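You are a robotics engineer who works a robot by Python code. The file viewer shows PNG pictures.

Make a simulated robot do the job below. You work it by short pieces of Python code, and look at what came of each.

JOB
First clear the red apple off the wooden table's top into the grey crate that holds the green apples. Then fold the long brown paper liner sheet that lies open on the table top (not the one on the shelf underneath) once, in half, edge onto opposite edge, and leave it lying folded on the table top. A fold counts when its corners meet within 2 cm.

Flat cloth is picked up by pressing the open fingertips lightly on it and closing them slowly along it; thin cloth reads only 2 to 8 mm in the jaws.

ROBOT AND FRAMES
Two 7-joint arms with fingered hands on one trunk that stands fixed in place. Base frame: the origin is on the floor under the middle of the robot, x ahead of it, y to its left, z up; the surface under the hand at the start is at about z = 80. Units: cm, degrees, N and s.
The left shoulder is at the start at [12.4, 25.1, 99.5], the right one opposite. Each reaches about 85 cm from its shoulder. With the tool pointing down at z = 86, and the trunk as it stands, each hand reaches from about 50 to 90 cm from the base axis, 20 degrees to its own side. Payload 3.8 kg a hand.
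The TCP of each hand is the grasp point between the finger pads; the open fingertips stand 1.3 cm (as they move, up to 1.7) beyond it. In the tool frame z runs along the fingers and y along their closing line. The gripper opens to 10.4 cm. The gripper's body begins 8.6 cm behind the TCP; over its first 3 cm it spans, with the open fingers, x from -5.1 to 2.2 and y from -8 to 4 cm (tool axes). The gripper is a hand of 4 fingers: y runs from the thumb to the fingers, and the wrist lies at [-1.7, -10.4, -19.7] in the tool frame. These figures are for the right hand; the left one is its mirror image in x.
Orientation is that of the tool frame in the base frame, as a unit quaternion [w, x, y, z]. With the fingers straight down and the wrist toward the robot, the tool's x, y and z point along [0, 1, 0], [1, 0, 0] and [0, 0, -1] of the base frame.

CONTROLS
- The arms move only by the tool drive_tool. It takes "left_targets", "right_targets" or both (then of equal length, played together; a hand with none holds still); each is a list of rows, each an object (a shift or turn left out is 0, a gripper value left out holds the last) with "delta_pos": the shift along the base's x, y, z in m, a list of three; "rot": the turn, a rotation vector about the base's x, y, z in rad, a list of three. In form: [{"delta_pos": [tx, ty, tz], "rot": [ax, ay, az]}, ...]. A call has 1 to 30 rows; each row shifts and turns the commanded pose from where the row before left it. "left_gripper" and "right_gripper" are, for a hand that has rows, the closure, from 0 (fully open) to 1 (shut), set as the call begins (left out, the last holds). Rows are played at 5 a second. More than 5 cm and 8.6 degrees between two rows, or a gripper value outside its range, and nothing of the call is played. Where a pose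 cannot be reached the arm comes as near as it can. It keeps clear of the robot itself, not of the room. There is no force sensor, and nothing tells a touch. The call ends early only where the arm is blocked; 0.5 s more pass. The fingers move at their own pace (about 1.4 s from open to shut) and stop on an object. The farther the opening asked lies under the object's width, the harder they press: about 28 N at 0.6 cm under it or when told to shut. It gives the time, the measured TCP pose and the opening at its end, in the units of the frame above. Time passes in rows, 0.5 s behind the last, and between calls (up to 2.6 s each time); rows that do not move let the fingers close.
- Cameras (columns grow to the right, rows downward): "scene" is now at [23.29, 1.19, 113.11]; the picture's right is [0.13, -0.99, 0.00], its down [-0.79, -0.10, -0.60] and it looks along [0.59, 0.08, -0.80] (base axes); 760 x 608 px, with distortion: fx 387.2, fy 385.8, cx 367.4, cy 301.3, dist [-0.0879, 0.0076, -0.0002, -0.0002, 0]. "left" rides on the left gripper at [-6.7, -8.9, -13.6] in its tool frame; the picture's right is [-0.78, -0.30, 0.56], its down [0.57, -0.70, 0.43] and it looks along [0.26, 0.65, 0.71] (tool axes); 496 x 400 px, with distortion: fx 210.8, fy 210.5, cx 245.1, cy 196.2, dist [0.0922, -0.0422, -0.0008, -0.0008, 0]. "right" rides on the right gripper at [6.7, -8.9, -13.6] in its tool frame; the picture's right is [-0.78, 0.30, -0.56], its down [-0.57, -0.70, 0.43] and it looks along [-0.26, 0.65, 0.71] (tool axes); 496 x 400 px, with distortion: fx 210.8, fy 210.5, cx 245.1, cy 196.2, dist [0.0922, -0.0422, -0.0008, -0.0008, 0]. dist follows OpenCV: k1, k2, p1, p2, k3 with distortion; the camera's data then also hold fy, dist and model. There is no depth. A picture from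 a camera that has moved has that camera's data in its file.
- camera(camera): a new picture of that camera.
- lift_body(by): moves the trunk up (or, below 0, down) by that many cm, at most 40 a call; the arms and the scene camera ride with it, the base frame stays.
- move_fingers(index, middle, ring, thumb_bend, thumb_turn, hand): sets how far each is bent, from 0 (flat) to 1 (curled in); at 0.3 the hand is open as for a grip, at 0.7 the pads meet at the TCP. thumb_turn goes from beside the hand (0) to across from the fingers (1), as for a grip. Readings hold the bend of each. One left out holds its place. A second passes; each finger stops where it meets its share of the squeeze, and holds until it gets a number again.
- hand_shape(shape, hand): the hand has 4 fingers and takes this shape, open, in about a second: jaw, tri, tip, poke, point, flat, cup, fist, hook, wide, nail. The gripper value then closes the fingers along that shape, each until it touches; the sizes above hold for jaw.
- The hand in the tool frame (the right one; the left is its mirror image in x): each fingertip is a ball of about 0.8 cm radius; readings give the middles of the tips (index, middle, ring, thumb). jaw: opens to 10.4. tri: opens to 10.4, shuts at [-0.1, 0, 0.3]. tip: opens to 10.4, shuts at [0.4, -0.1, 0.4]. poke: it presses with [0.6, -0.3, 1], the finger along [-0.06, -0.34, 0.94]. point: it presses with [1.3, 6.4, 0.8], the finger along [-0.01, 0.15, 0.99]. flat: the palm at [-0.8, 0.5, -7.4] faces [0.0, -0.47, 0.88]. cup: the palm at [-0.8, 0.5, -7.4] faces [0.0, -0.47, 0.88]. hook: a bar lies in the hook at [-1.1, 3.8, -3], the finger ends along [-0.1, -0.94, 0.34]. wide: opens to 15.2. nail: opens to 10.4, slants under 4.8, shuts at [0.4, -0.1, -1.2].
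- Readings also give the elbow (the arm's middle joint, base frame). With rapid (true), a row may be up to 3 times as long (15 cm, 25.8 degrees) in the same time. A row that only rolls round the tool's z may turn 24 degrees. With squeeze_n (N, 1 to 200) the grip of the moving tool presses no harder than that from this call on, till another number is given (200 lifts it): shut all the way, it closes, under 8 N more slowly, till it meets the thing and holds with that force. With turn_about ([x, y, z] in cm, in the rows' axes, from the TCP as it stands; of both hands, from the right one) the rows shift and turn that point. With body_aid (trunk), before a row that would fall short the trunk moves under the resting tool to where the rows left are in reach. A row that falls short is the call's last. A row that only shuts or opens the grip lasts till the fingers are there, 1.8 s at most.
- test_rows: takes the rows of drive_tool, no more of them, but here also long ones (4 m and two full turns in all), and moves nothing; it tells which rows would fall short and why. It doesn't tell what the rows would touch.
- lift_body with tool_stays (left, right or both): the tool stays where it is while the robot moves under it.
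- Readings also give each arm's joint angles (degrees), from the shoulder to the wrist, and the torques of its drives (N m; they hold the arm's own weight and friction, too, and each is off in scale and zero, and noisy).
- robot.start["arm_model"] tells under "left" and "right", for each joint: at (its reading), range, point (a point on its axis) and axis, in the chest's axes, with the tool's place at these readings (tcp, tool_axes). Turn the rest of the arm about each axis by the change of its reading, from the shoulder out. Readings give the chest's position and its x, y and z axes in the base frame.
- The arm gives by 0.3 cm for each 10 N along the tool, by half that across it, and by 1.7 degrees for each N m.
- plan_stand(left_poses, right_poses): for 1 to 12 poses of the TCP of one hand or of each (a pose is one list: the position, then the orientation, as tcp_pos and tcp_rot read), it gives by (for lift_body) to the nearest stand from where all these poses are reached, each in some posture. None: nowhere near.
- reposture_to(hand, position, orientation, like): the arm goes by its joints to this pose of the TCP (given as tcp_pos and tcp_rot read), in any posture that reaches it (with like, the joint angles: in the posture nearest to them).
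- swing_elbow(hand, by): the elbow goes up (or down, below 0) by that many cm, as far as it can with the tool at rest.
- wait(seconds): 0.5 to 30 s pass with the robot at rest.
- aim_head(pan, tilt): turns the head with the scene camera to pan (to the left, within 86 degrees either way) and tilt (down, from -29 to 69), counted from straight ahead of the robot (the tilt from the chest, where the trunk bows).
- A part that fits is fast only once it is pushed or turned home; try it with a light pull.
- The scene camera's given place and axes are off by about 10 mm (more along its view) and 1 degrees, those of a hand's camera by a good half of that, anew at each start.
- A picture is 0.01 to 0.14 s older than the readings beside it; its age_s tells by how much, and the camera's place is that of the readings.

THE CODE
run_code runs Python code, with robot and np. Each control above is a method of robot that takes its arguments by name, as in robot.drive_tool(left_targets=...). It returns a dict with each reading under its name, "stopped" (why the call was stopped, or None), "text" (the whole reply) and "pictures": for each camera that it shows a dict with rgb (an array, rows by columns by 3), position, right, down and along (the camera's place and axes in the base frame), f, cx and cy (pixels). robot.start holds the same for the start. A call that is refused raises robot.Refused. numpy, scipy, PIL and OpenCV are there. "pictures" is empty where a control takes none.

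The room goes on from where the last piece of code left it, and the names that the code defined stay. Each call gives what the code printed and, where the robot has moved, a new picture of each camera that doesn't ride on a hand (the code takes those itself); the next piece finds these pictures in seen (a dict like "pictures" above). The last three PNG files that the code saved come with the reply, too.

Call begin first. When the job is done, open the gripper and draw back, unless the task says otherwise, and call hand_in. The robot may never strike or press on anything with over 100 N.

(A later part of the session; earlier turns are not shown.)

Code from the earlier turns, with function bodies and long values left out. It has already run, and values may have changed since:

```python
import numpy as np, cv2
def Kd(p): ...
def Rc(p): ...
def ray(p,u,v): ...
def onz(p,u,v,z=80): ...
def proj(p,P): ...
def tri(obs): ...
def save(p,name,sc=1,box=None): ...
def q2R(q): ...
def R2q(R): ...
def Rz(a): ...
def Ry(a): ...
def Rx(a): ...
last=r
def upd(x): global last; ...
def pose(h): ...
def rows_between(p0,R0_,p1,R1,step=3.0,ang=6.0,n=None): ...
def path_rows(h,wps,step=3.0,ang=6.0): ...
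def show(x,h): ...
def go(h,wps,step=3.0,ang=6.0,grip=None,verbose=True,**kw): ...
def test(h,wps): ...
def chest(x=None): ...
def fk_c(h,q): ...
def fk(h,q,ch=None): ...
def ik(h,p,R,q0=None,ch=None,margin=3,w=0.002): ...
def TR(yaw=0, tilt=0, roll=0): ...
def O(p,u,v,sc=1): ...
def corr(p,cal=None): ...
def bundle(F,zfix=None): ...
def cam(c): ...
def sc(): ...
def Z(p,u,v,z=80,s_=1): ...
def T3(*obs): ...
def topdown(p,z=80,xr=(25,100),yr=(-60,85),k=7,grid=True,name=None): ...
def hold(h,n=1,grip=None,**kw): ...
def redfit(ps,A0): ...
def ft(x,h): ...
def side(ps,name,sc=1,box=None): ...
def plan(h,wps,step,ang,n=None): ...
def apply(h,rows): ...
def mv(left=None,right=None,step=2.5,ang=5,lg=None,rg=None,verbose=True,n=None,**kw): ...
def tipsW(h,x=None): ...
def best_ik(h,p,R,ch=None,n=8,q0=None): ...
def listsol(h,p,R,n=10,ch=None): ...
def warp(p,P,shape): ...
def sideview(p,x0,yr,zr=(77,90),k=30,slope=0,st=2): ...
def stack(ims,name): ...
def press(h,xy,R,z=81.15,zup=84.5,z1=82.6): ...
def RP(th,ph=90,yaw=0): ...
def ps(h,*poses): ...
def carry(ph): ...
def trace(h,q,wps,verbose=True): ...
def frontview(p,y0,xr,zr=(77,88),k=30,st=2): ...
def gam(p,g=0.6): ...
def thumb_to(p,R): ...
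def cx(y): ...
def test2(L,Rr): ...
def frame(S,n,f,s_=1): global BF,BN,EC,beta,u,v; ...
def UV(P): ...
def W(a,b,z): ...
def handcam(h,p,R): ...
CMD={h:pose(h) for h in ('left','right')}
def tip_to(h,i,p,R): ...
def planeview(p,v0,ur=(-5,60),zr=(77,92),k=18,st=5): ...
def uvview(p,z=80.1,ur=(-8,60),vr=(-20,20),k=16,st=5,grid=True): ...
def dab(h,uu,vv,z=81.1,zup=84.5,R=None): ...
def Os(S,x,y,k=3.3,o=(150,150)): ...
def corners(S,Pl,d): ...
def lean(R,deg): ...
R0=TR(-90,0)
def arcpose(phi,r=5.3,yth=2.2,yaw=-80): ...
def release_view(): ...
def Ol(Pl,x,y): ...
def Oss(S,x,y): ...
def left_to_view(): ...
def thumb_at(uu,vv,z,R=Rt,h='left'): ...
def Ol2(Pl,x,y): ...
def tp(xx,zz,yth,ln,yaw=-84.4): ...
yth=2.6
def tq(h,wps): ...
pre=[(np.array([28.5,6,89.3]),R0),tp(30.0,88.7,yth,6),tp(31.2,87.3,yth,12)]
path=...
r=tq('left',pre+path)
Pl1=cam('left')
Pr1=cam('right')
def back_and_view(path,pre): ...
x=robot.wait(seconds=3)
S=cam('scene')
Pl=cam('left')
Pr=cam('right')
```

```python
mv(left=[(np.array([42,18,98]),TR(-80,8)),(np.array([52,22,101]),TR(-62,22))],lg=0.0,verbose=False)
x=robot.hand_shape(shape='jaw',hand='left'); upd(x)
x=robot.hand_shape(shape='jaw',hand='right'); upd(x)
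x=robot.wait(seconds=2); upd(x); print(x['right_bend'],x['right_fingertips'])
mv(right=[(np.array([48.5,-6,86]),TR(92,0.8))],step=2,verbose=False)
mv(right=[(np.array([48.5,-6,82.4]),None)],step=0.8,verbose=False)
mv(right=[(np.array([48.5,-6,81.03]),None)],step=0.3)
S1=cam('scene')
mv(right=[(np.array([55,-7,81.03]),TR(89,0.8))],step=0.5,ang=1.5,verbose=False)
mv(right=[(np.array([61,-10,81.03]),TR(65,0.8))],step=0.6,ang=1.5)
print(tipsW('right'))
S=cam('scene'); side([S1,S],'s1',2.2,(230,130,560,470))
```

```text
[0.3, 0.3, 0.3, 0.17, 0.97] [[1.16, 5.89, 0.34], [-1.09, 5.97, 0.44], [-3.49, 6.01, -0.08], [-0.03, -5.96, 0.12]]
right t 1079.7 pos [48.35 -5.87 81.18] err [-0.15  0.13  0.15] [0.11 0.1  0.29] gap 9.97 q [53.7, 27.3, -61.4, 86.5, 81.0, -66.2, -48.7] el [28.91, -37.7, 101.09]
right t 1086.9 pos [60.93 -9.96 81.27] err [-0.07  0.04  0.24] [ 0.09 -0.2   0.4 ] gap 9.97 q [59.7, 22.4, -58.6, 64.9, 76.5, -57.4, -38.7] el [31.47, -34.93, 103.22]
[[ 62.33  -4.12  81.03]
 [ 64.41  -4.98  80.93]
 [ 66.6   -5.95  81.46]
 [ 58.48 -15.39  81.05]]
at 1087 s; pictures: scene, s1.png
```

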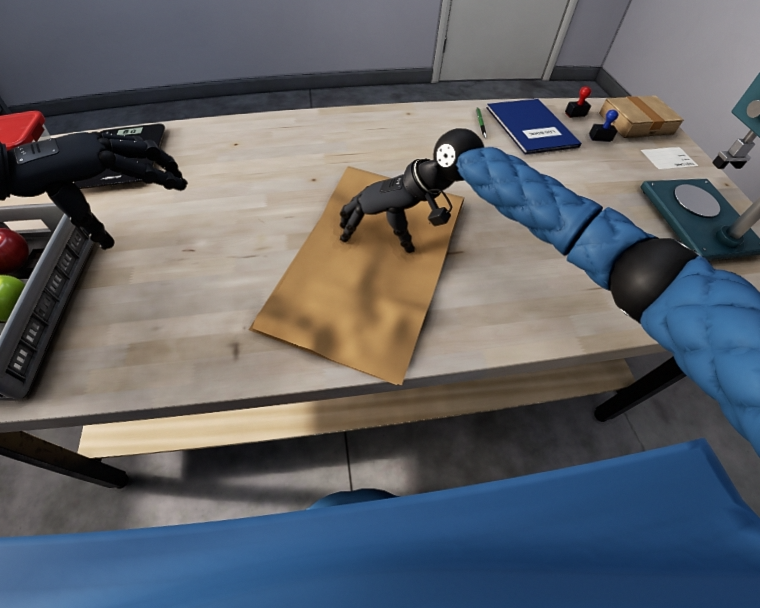

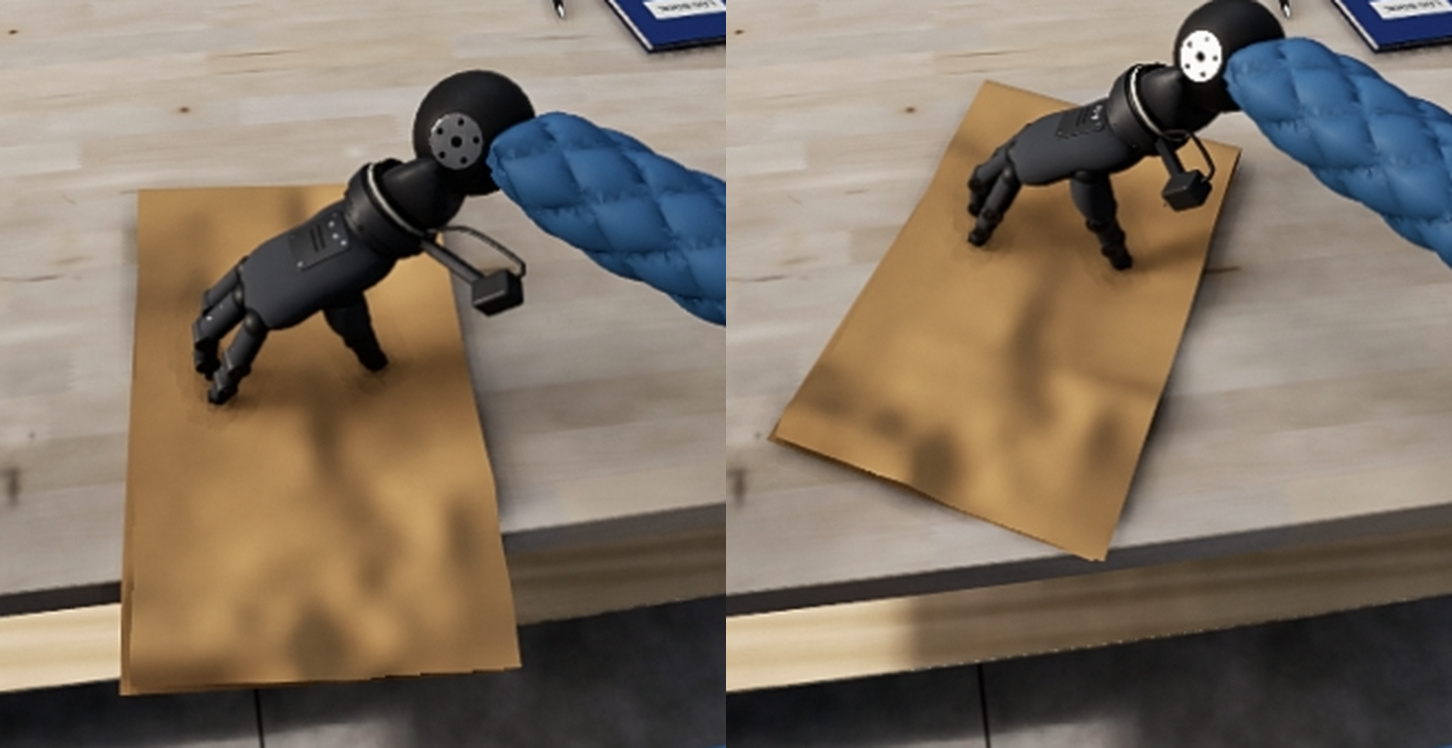

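```python
mv(right=[(np.array([60.5,-13,81.03]),TR(40,0.8))],step=0.6,ang=1.5)
mv(right=[(np.array([59,-16,81.03]),TR(14,0.8))],step=0.6,ang=1.5)
mv(right=[(np.array([59,-16,82.4]),None)],step=0.3,verbose=False)
mv(right=[(np.array([59,-16,88]),None)],step=1.2,verbose=False)
mv(right=[(np.array([60,-36,105]),TR(11.5,0.8))],step=3,verbose=False)
x=robot.swing_elbow(hand='left',by=12); upd(x); print(x['left_elbow'])
x=robot.swing_elbow(hand='right',by=6); upd(x); print(x['right_elbow'])
x=robot.lift_body(by=-14); upd(x)
for h in ('left','right'): CMD[h]=pose(h); print(h,CMD[h][0],x[h+'_elbow'])
x=robot.aim_head(pan=-20,tilt=50); upd(x)
S=cam('scene'); save(S,'s0',3.3,(150,150,580,440))
```

```text
right t 1090.8 pos [ 60.27 -13.14  81.2 ] err [-0.23 -0.14  0.17] [-0.29 -0.25  0.35] gap 9.97 q [54.2, 29.6, -57.9, 80.8, 53.8, -53.8, 0.1] el [28.55, -38.81, 101.71]
right t 1095.1 pos [ 58.71 -16.15  81.16] err [-0.29 -0.15  0.13] [ 0.03 -0.42  0.06] gap 10.01 q [47.6, 32.2, -54.8, 92.7, 29.7, -63.4, 36.0] el [26.04, -40.11, 99.68]
[20.67, 53.31, 123.04]
[22.87, -52.23, 117.89]
left [51.94 21.84 87.1 ] [20.79, 54.8, 99.74]
right [ 59.62 -36.12  91.31] [24.94, -53.13, 98.58]
at 1107 s; pictures: scene, s0.png
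```

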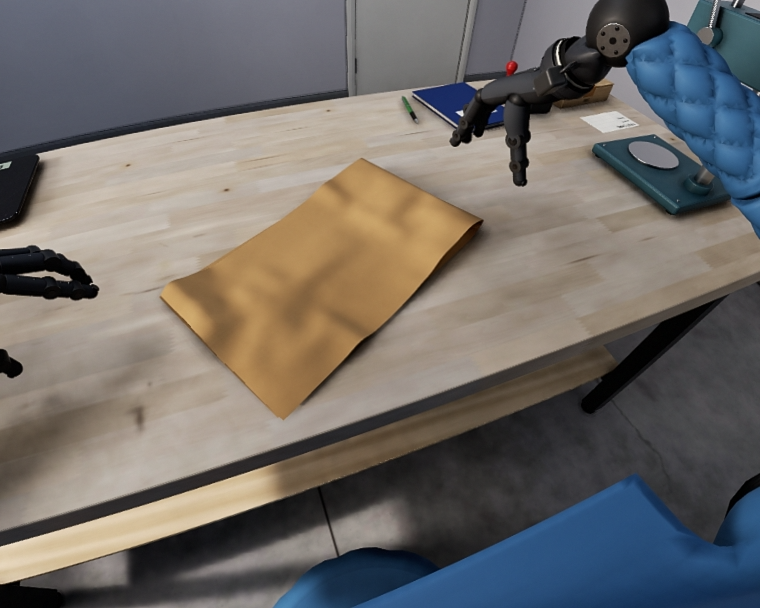

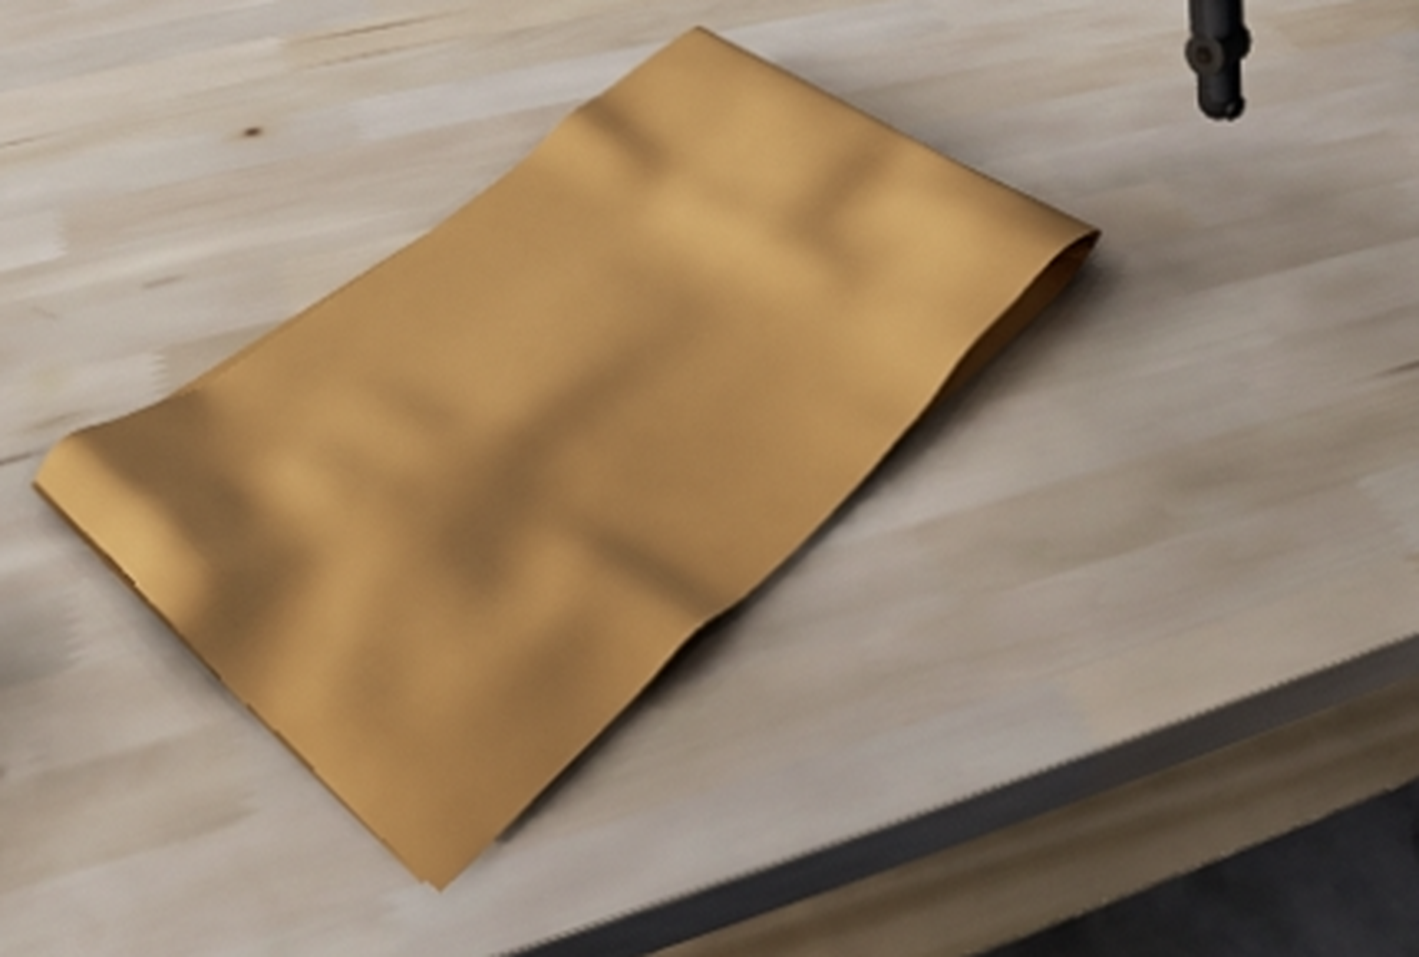

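```python
x=robot.swing_elbow(hand='left',by=9); upd(x); print(x['left_elbow']); CMD['left']=pose('left')
S=cam('scene')
frame(S,(150+424/3.3,150+882/3.3),(150+32/3.3,150+486/3.3))
mv(left=[(W(-9,4,87),TR(-50,22))])
S=cam('scene'); save(S,'s0',3.3,(150,150,580,440))
Pl=cam('left'); save(Pl,'l0',2.5)
```

```text
[21.85, 55.13, 108.15]
BN [37.13  0.23 80.1 ] BF [58.84 12.01 80.1 ] width 24.7 beta 28.5 EC [47.98  6.12 80.1 ]
left t 1110.8 pos [47.35 16.03 87.05] err [0.14 0.1  0.05] [ 0.06  0.37 -0.3 ] gap 10.38 q [124.0, 72.4, -121.9, 137.7, 54.1, -22.5, 36.9] el [21.91, 55.02, 108.51]
at 1111 s; pictures: scene, s0.png, l0.png
```

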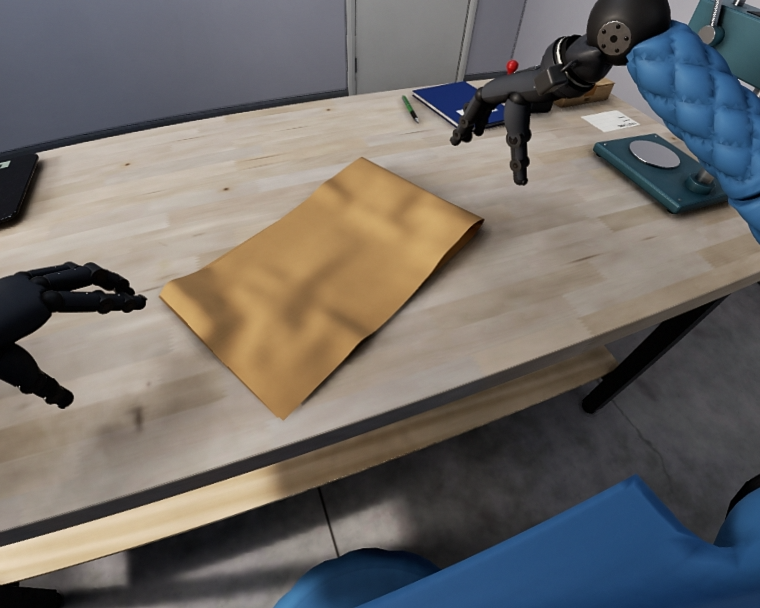

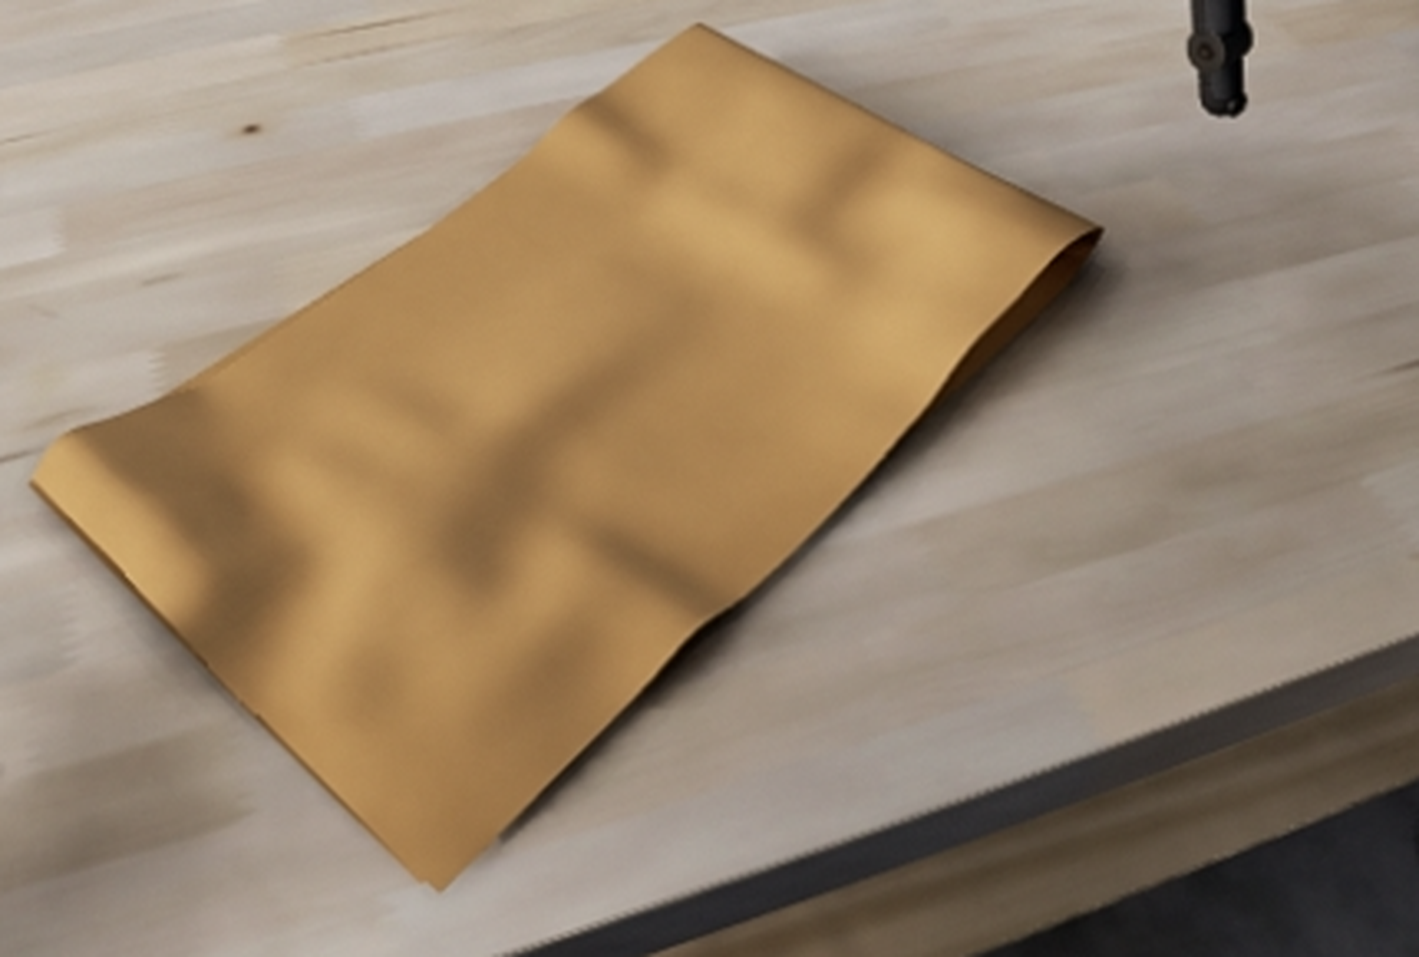

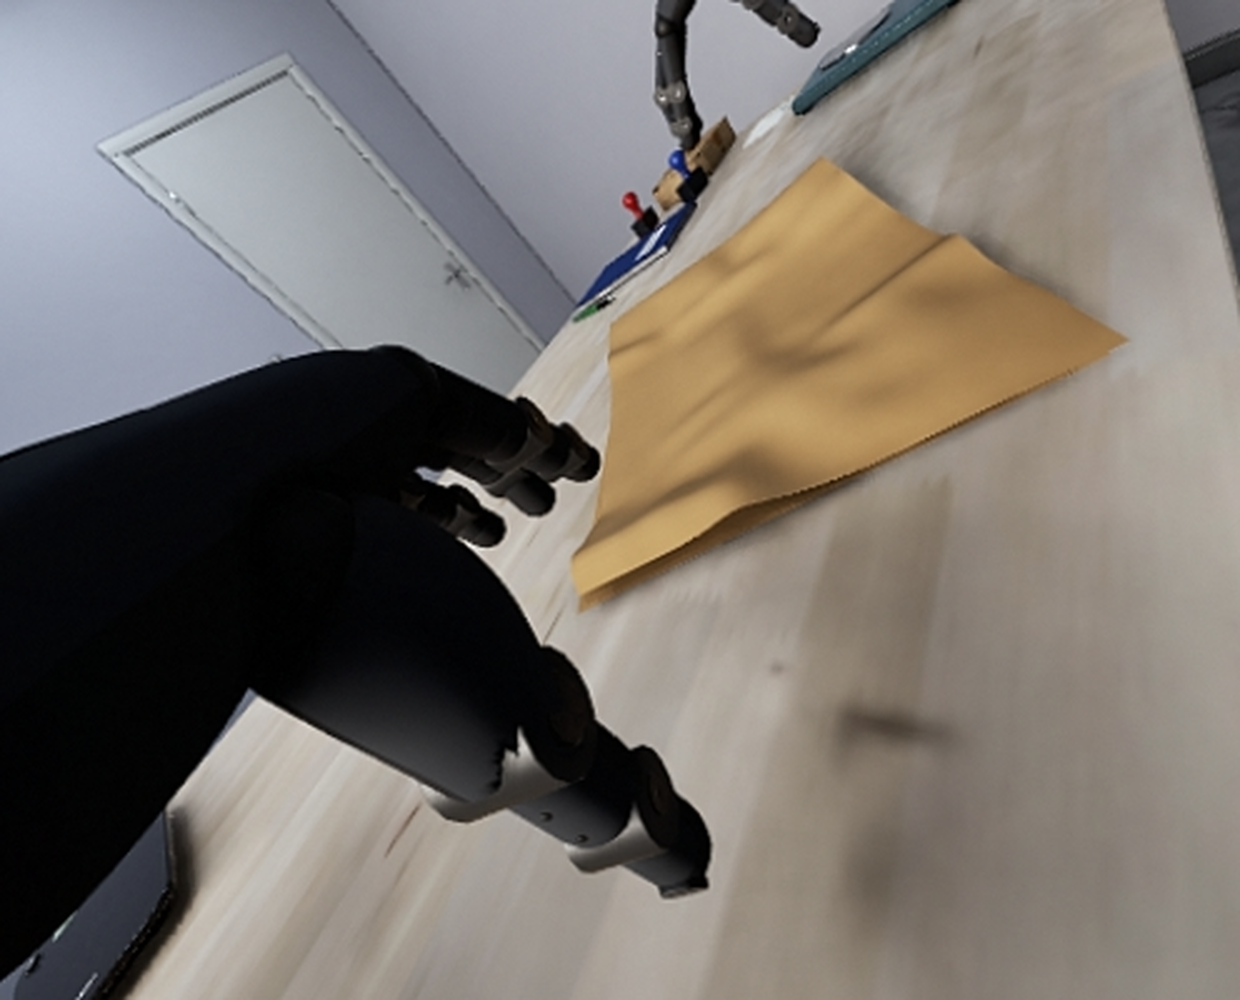

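```python
c=corners(S,Pl,dict(tf=((31,481),(581,596)),bf=((29,485),(579,613)),tn=((441,893),(1130,340)),bn=((422,882),(1110,354)),
  foldn=((1103,229),(823,156)),foldf=((699,22),(612,324))))
print('near top corner base',W(*c['tn']))
stack([planeview(S,-12.6,(-5,50),(77,90),24),planeview(S,12.0,(-5,50),(77,90),24)],'pv')
x=robot.wait(seconds=30); upd(x)
S2=cam('scene'); Pl2=cam('left')
side([Pl,Pl2],'l0',3.2,(215,50,470,260))
side([S,S2],'s1',2.3,(150,145,500,430))
```

```text
tf [ 0.   11.56 80.98] [0.02 0.02]
bf [-0.01 12.56 79.96] [0.05 0.05]
tn [  0.16 -13.03  80.07] [0. 0.]
bn [ -0.03 -12.32  80.08] [0.02 0.02]
foldn [ 40.58 -12.67  82.38] [0.11 0.11]
foldf [40.9  12.56 82.43] [0.14 0.14]
n [ 0.19 -0.71 -0.01] 0.73
f [ 0.01 -1.    1.02] 1.43
near top corner base [36.61 -0.23 80.07]
at 1141 s; pictures: scene, pv.png, l0.png, s1.png
```

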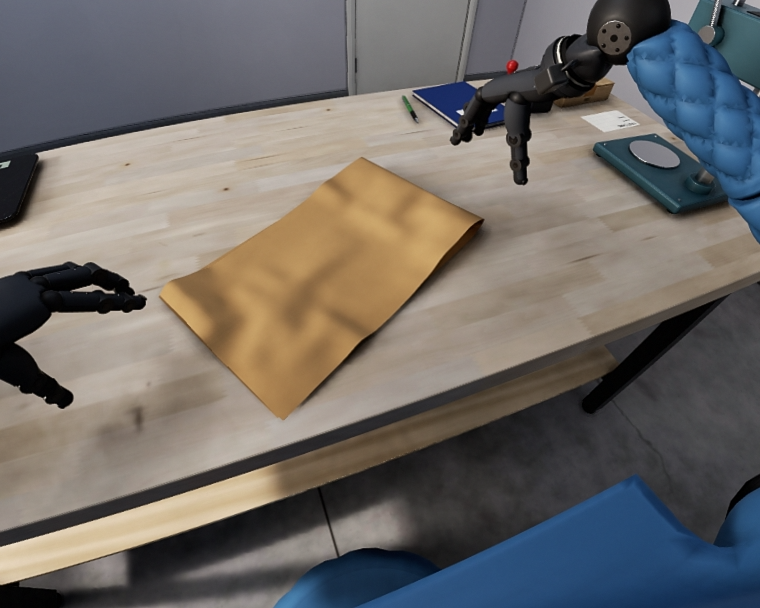

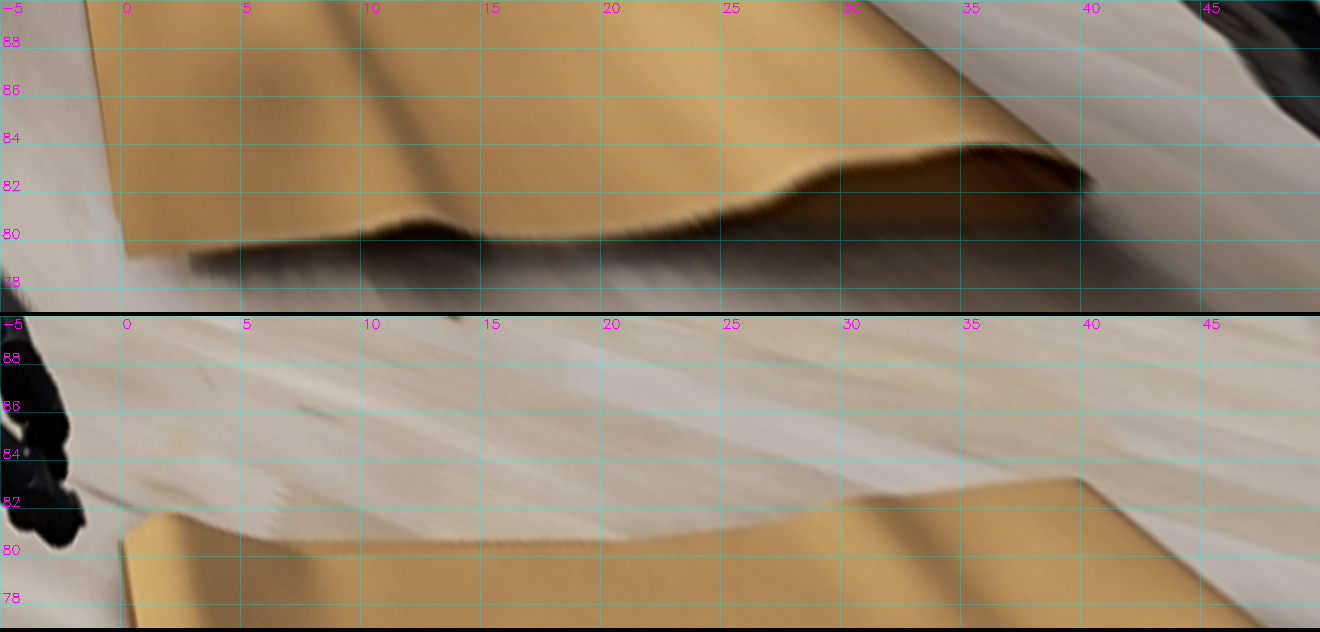

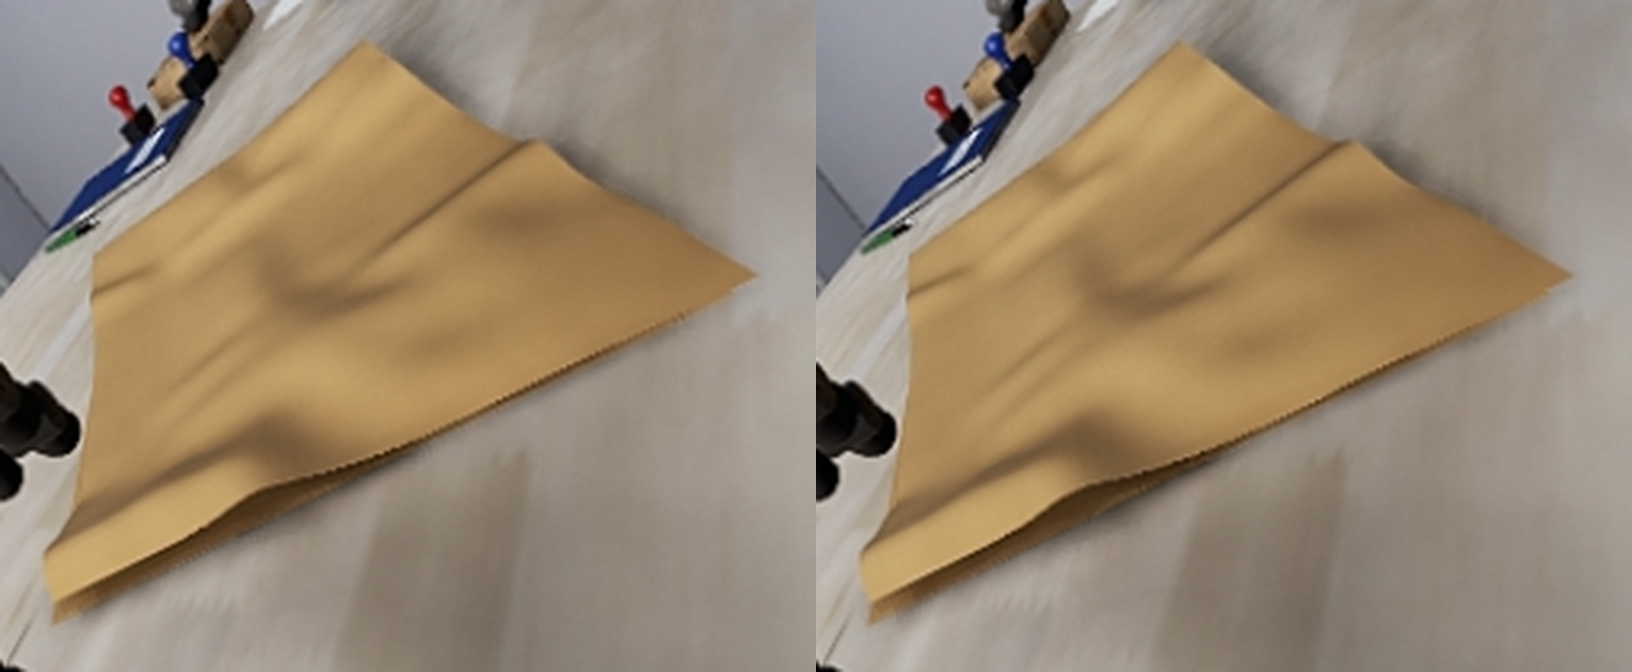

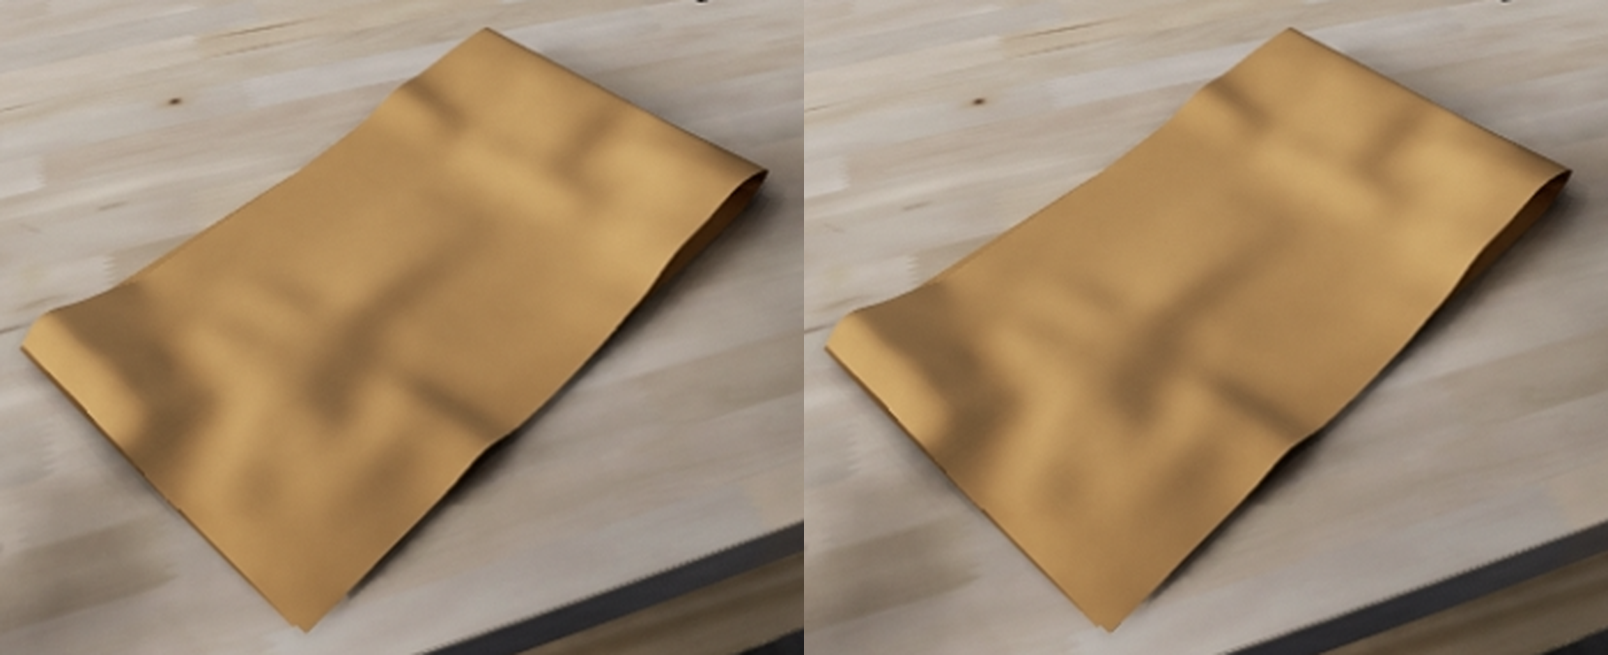

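```python
mv(left=[(W(-9.5,14,86),TR(-68,22))])
Pl3=cam('left'); save(Pl3,'l0',3)
for n in ('tf','bf','tn','bn'):
    print(n, np.round(np.array(proj(Pl3,W(*c[n])))*3,0))
```

```text
left t 1142.1 pos [55.8  21.16 86.24] err [0.04 0.02 0.24] [-0.03  0.36 -0.22] gap 10.38 q [106.1, 66.1, -103.0, 104.1, 137.7, -35.5, -59.4] el [25.69, 53.37, 105.53]
tf [[815. 617.]]
bf [[811. 645.]]
tn [[1364.  216.]]
bn [[1352.  229.]]
at 1142 s; pictures: scene, l0.png
```

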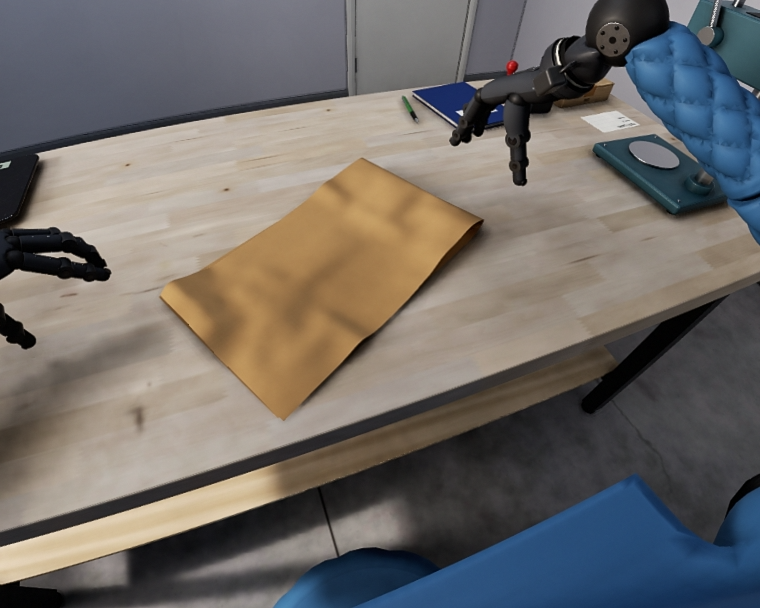

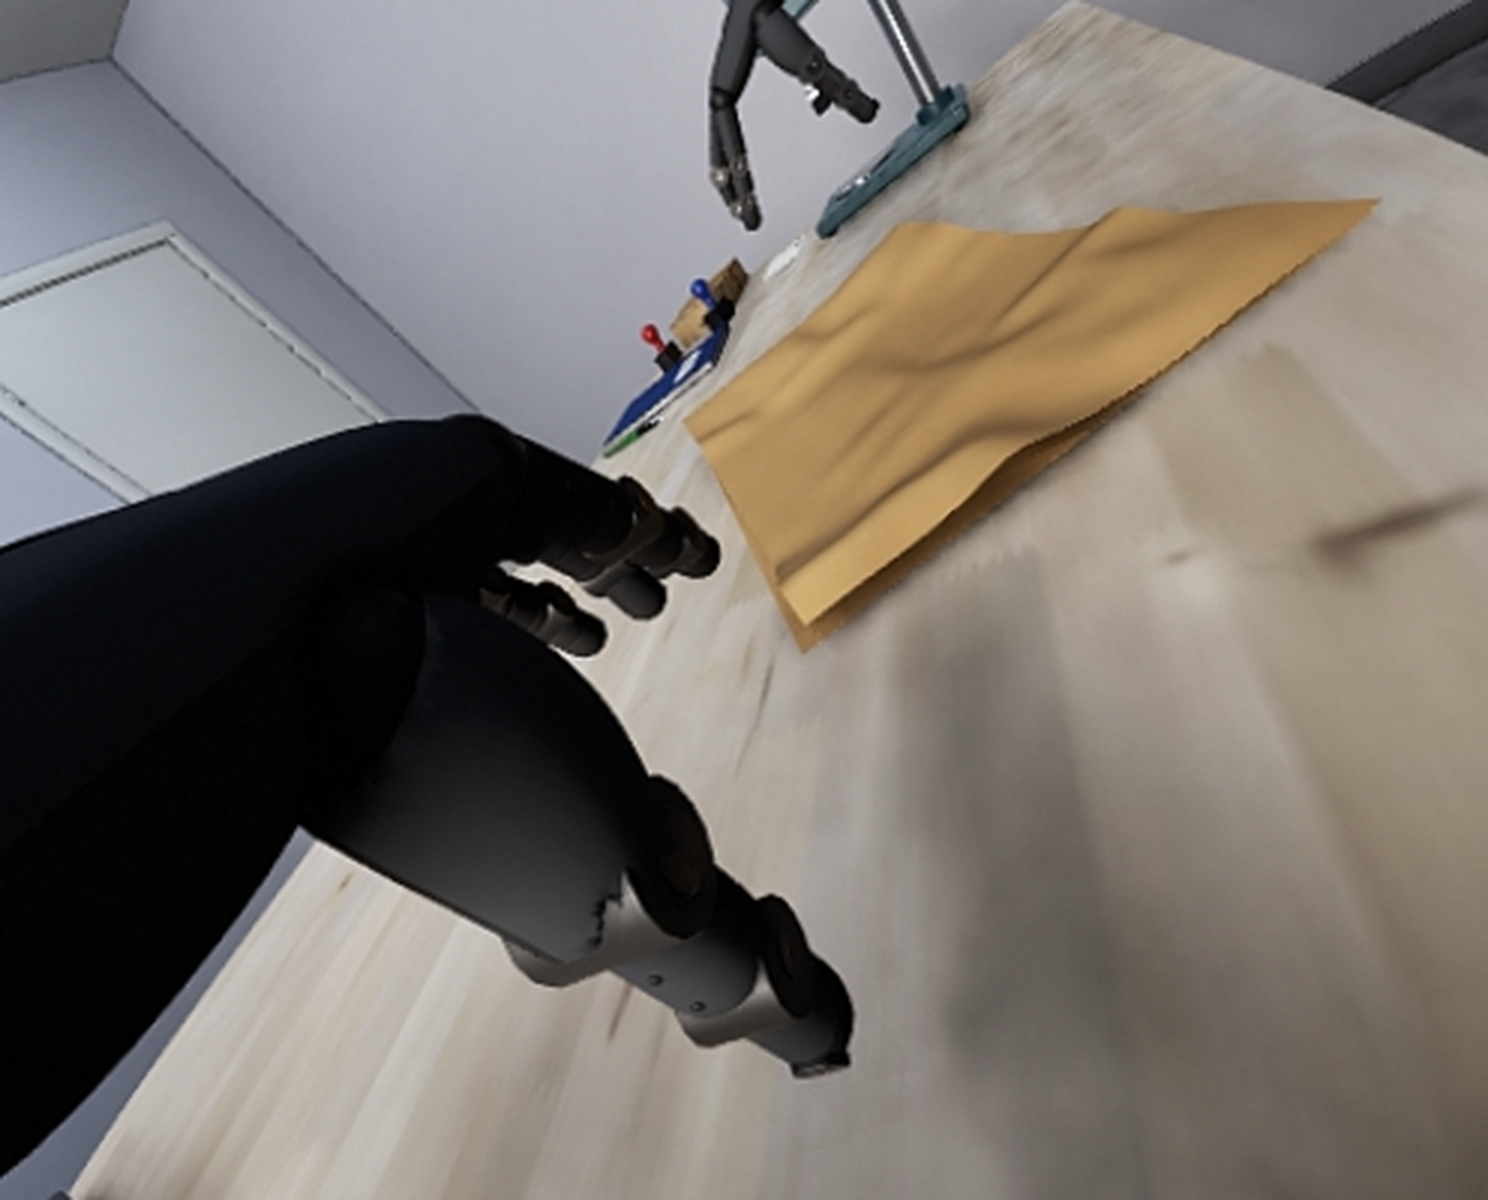

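```python
mv(left=[(W(-10,12,90),None)],verbose=False)
x=robot.lift_body(by=20); upd(x)
for h in ('left','right'): CMD[h]=pose(h); print(h,CMD[h][0],x[h+'_elbow'],x[h+'_finger_gap'])
x=robot.aim_head(pan=35,tilt=50); upd(x)
SL=cam('scene'); save(SL,'sl',1.7)
x=robot.aim_head(pan=-35,tilt=45); upd(x)
SR=cam('scene'); save(SR,'sr',1.7)
x=robot.aim_head(pan=0,tilt=48); upd(x)
SM=cam('scene')
S00=robot.start['pictures']['scene']
a=topdown(S00,80,(25,115),(-95,90),7); b=topdown(SM,80,(25,115),(-95,90),7)
stack([np.array(a),np.array(b)],'cmp')
```

```text
left [ 53.82  20.81 110.08] [22.74, 50.01, 116.84] 10.38
right [ 59.85 -36.14 111.09] [24.48, -48.48, 115.95] 10.01
at 1151 s; pictures: scene, sl.png, sr.png, cmp.png
```

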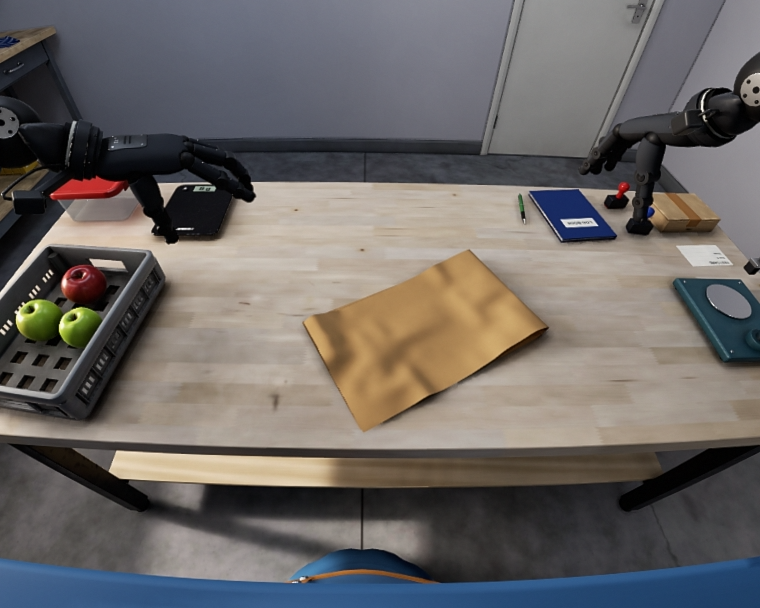

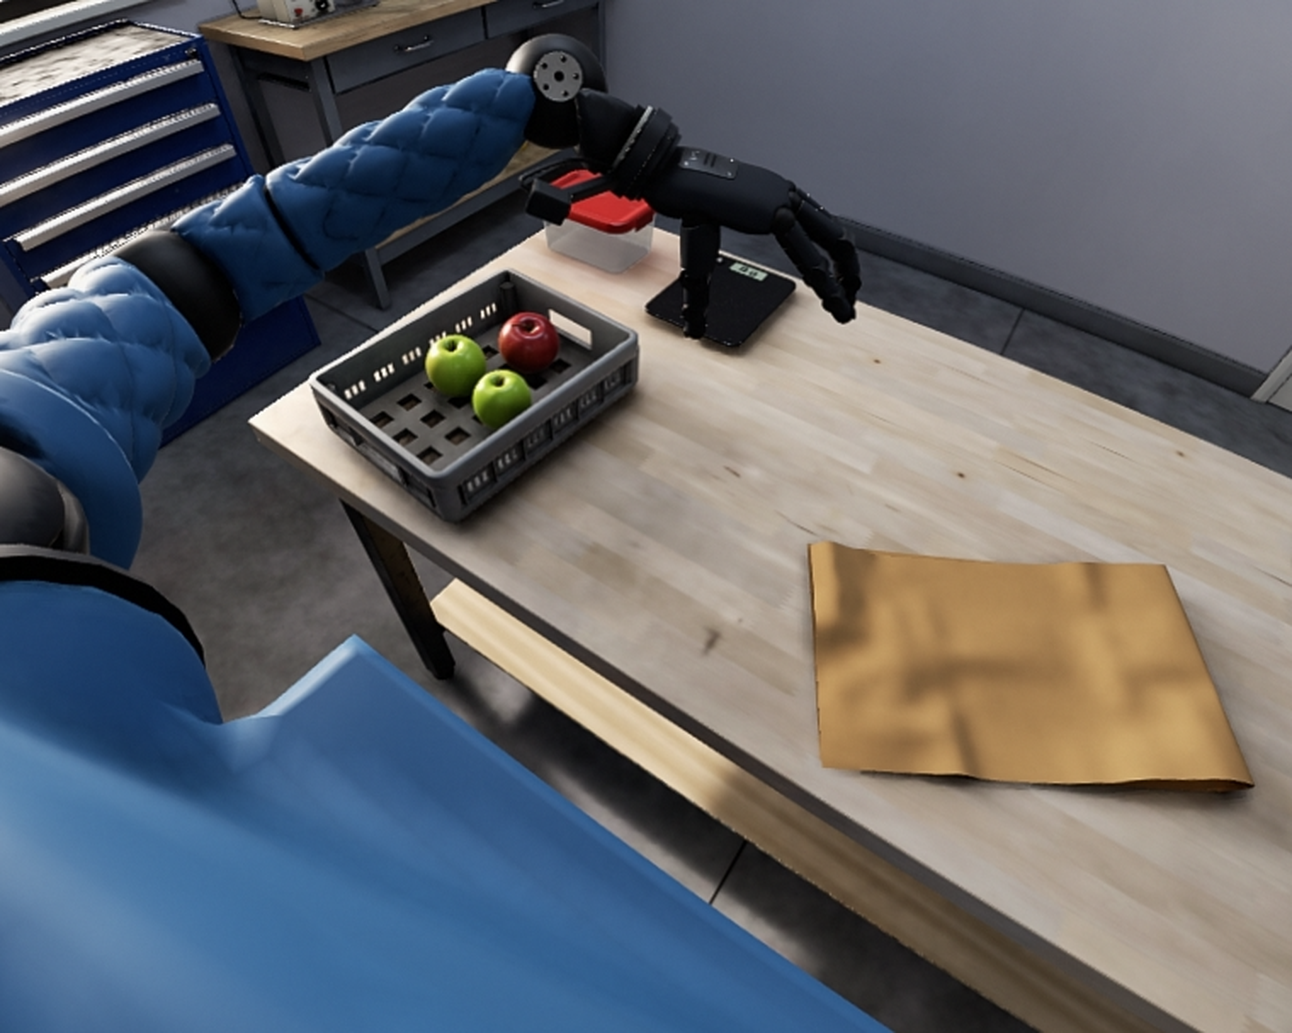

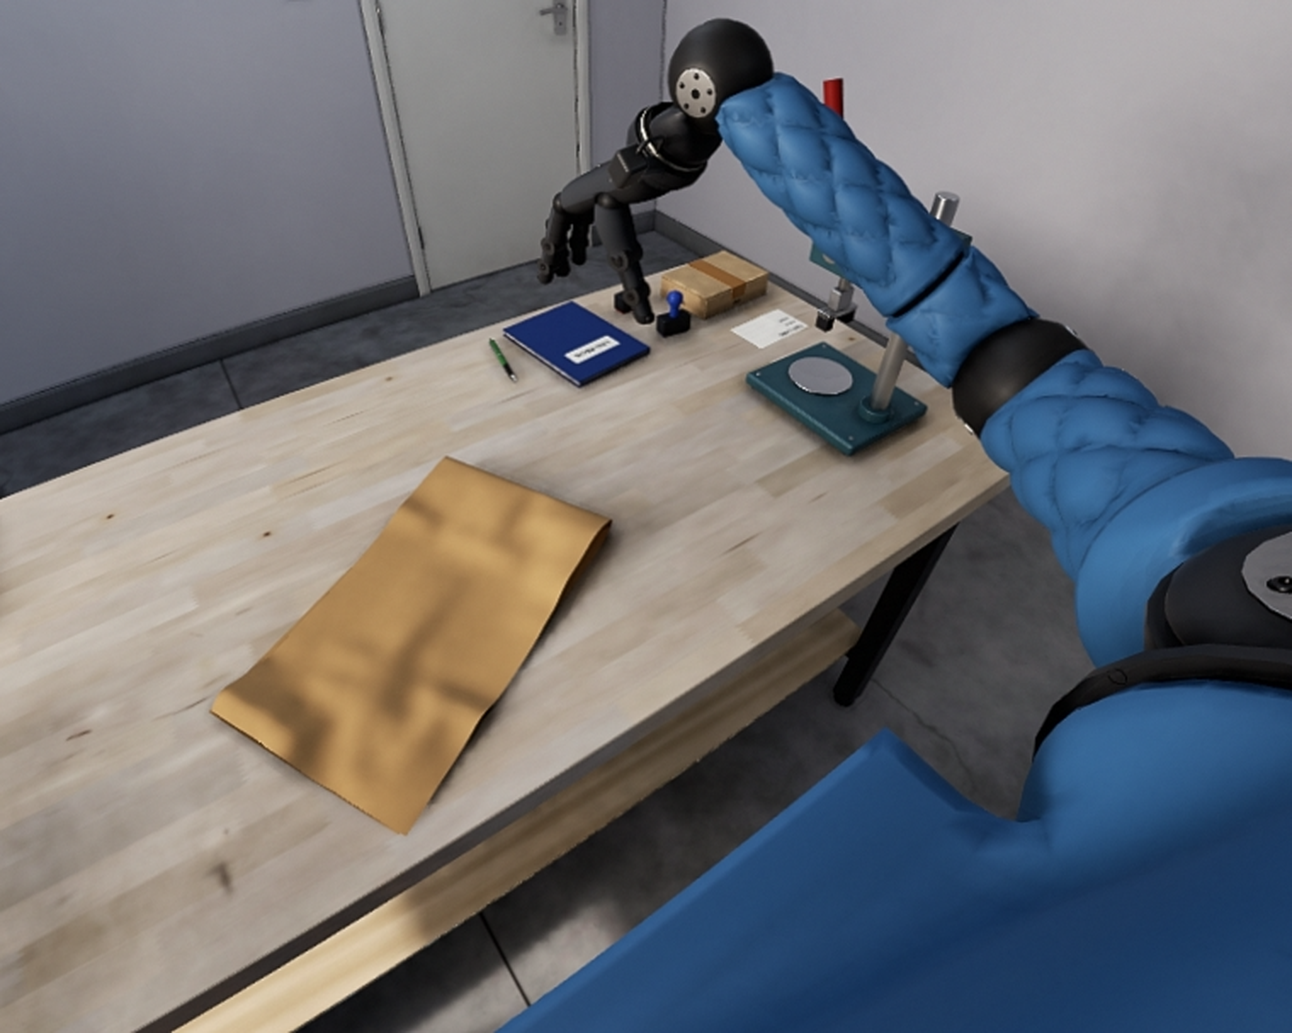

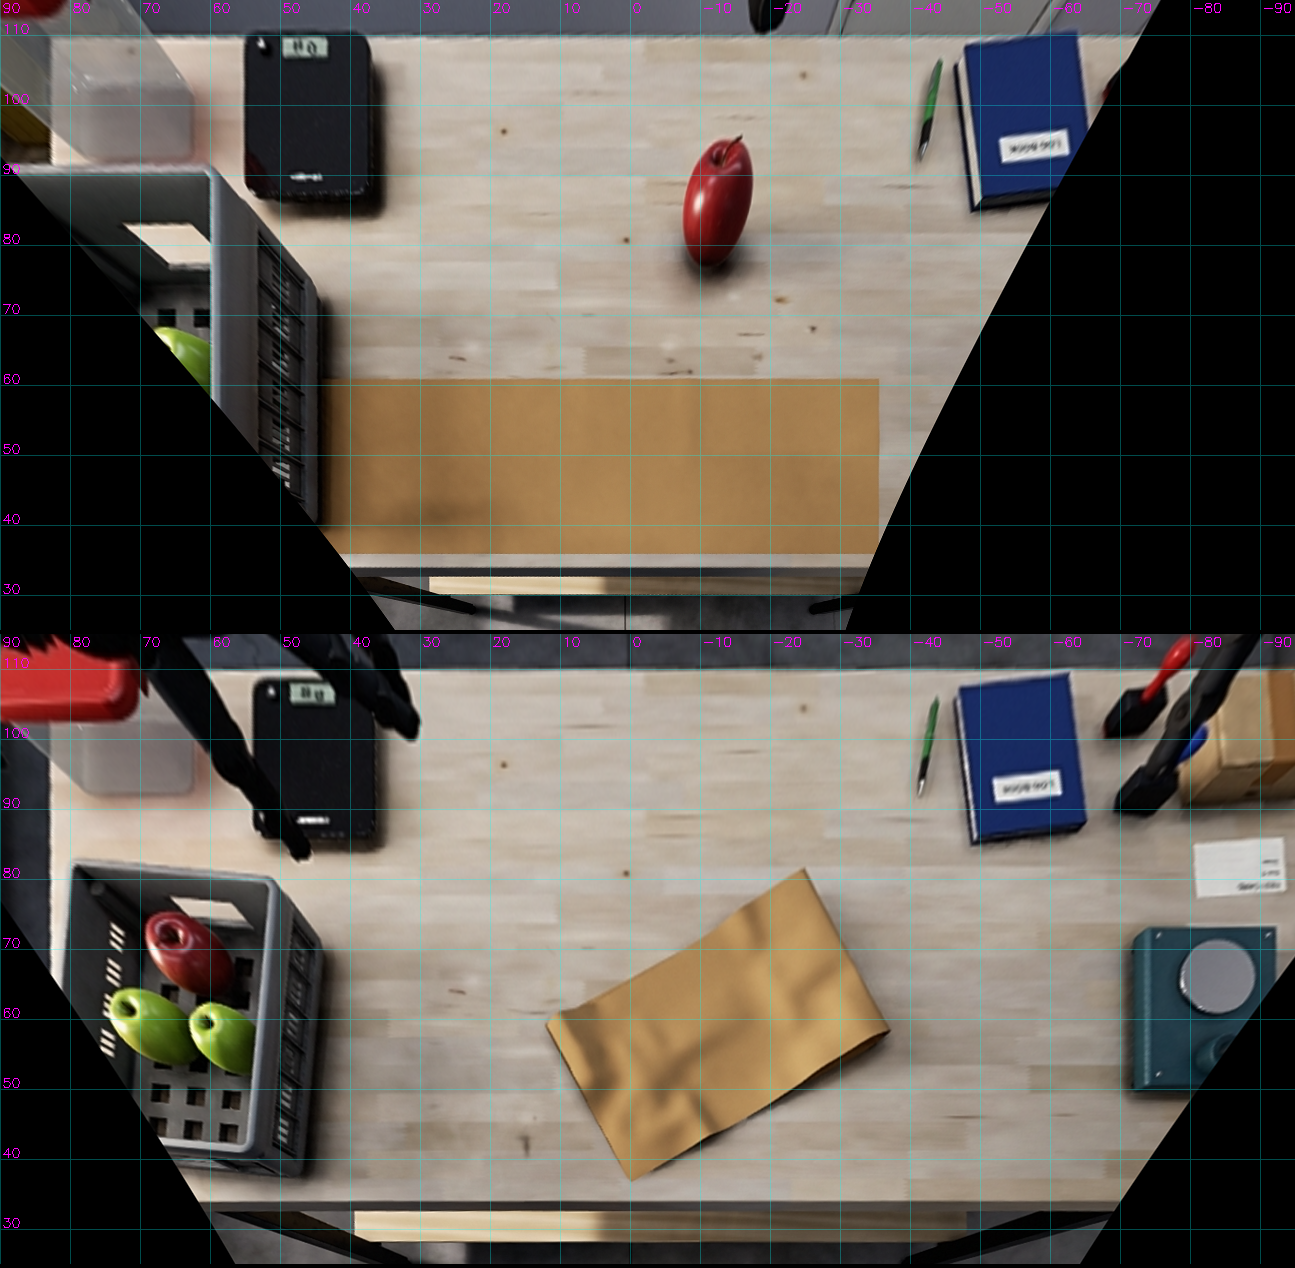

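Request:
hand_in()

```text
Handed in.
```

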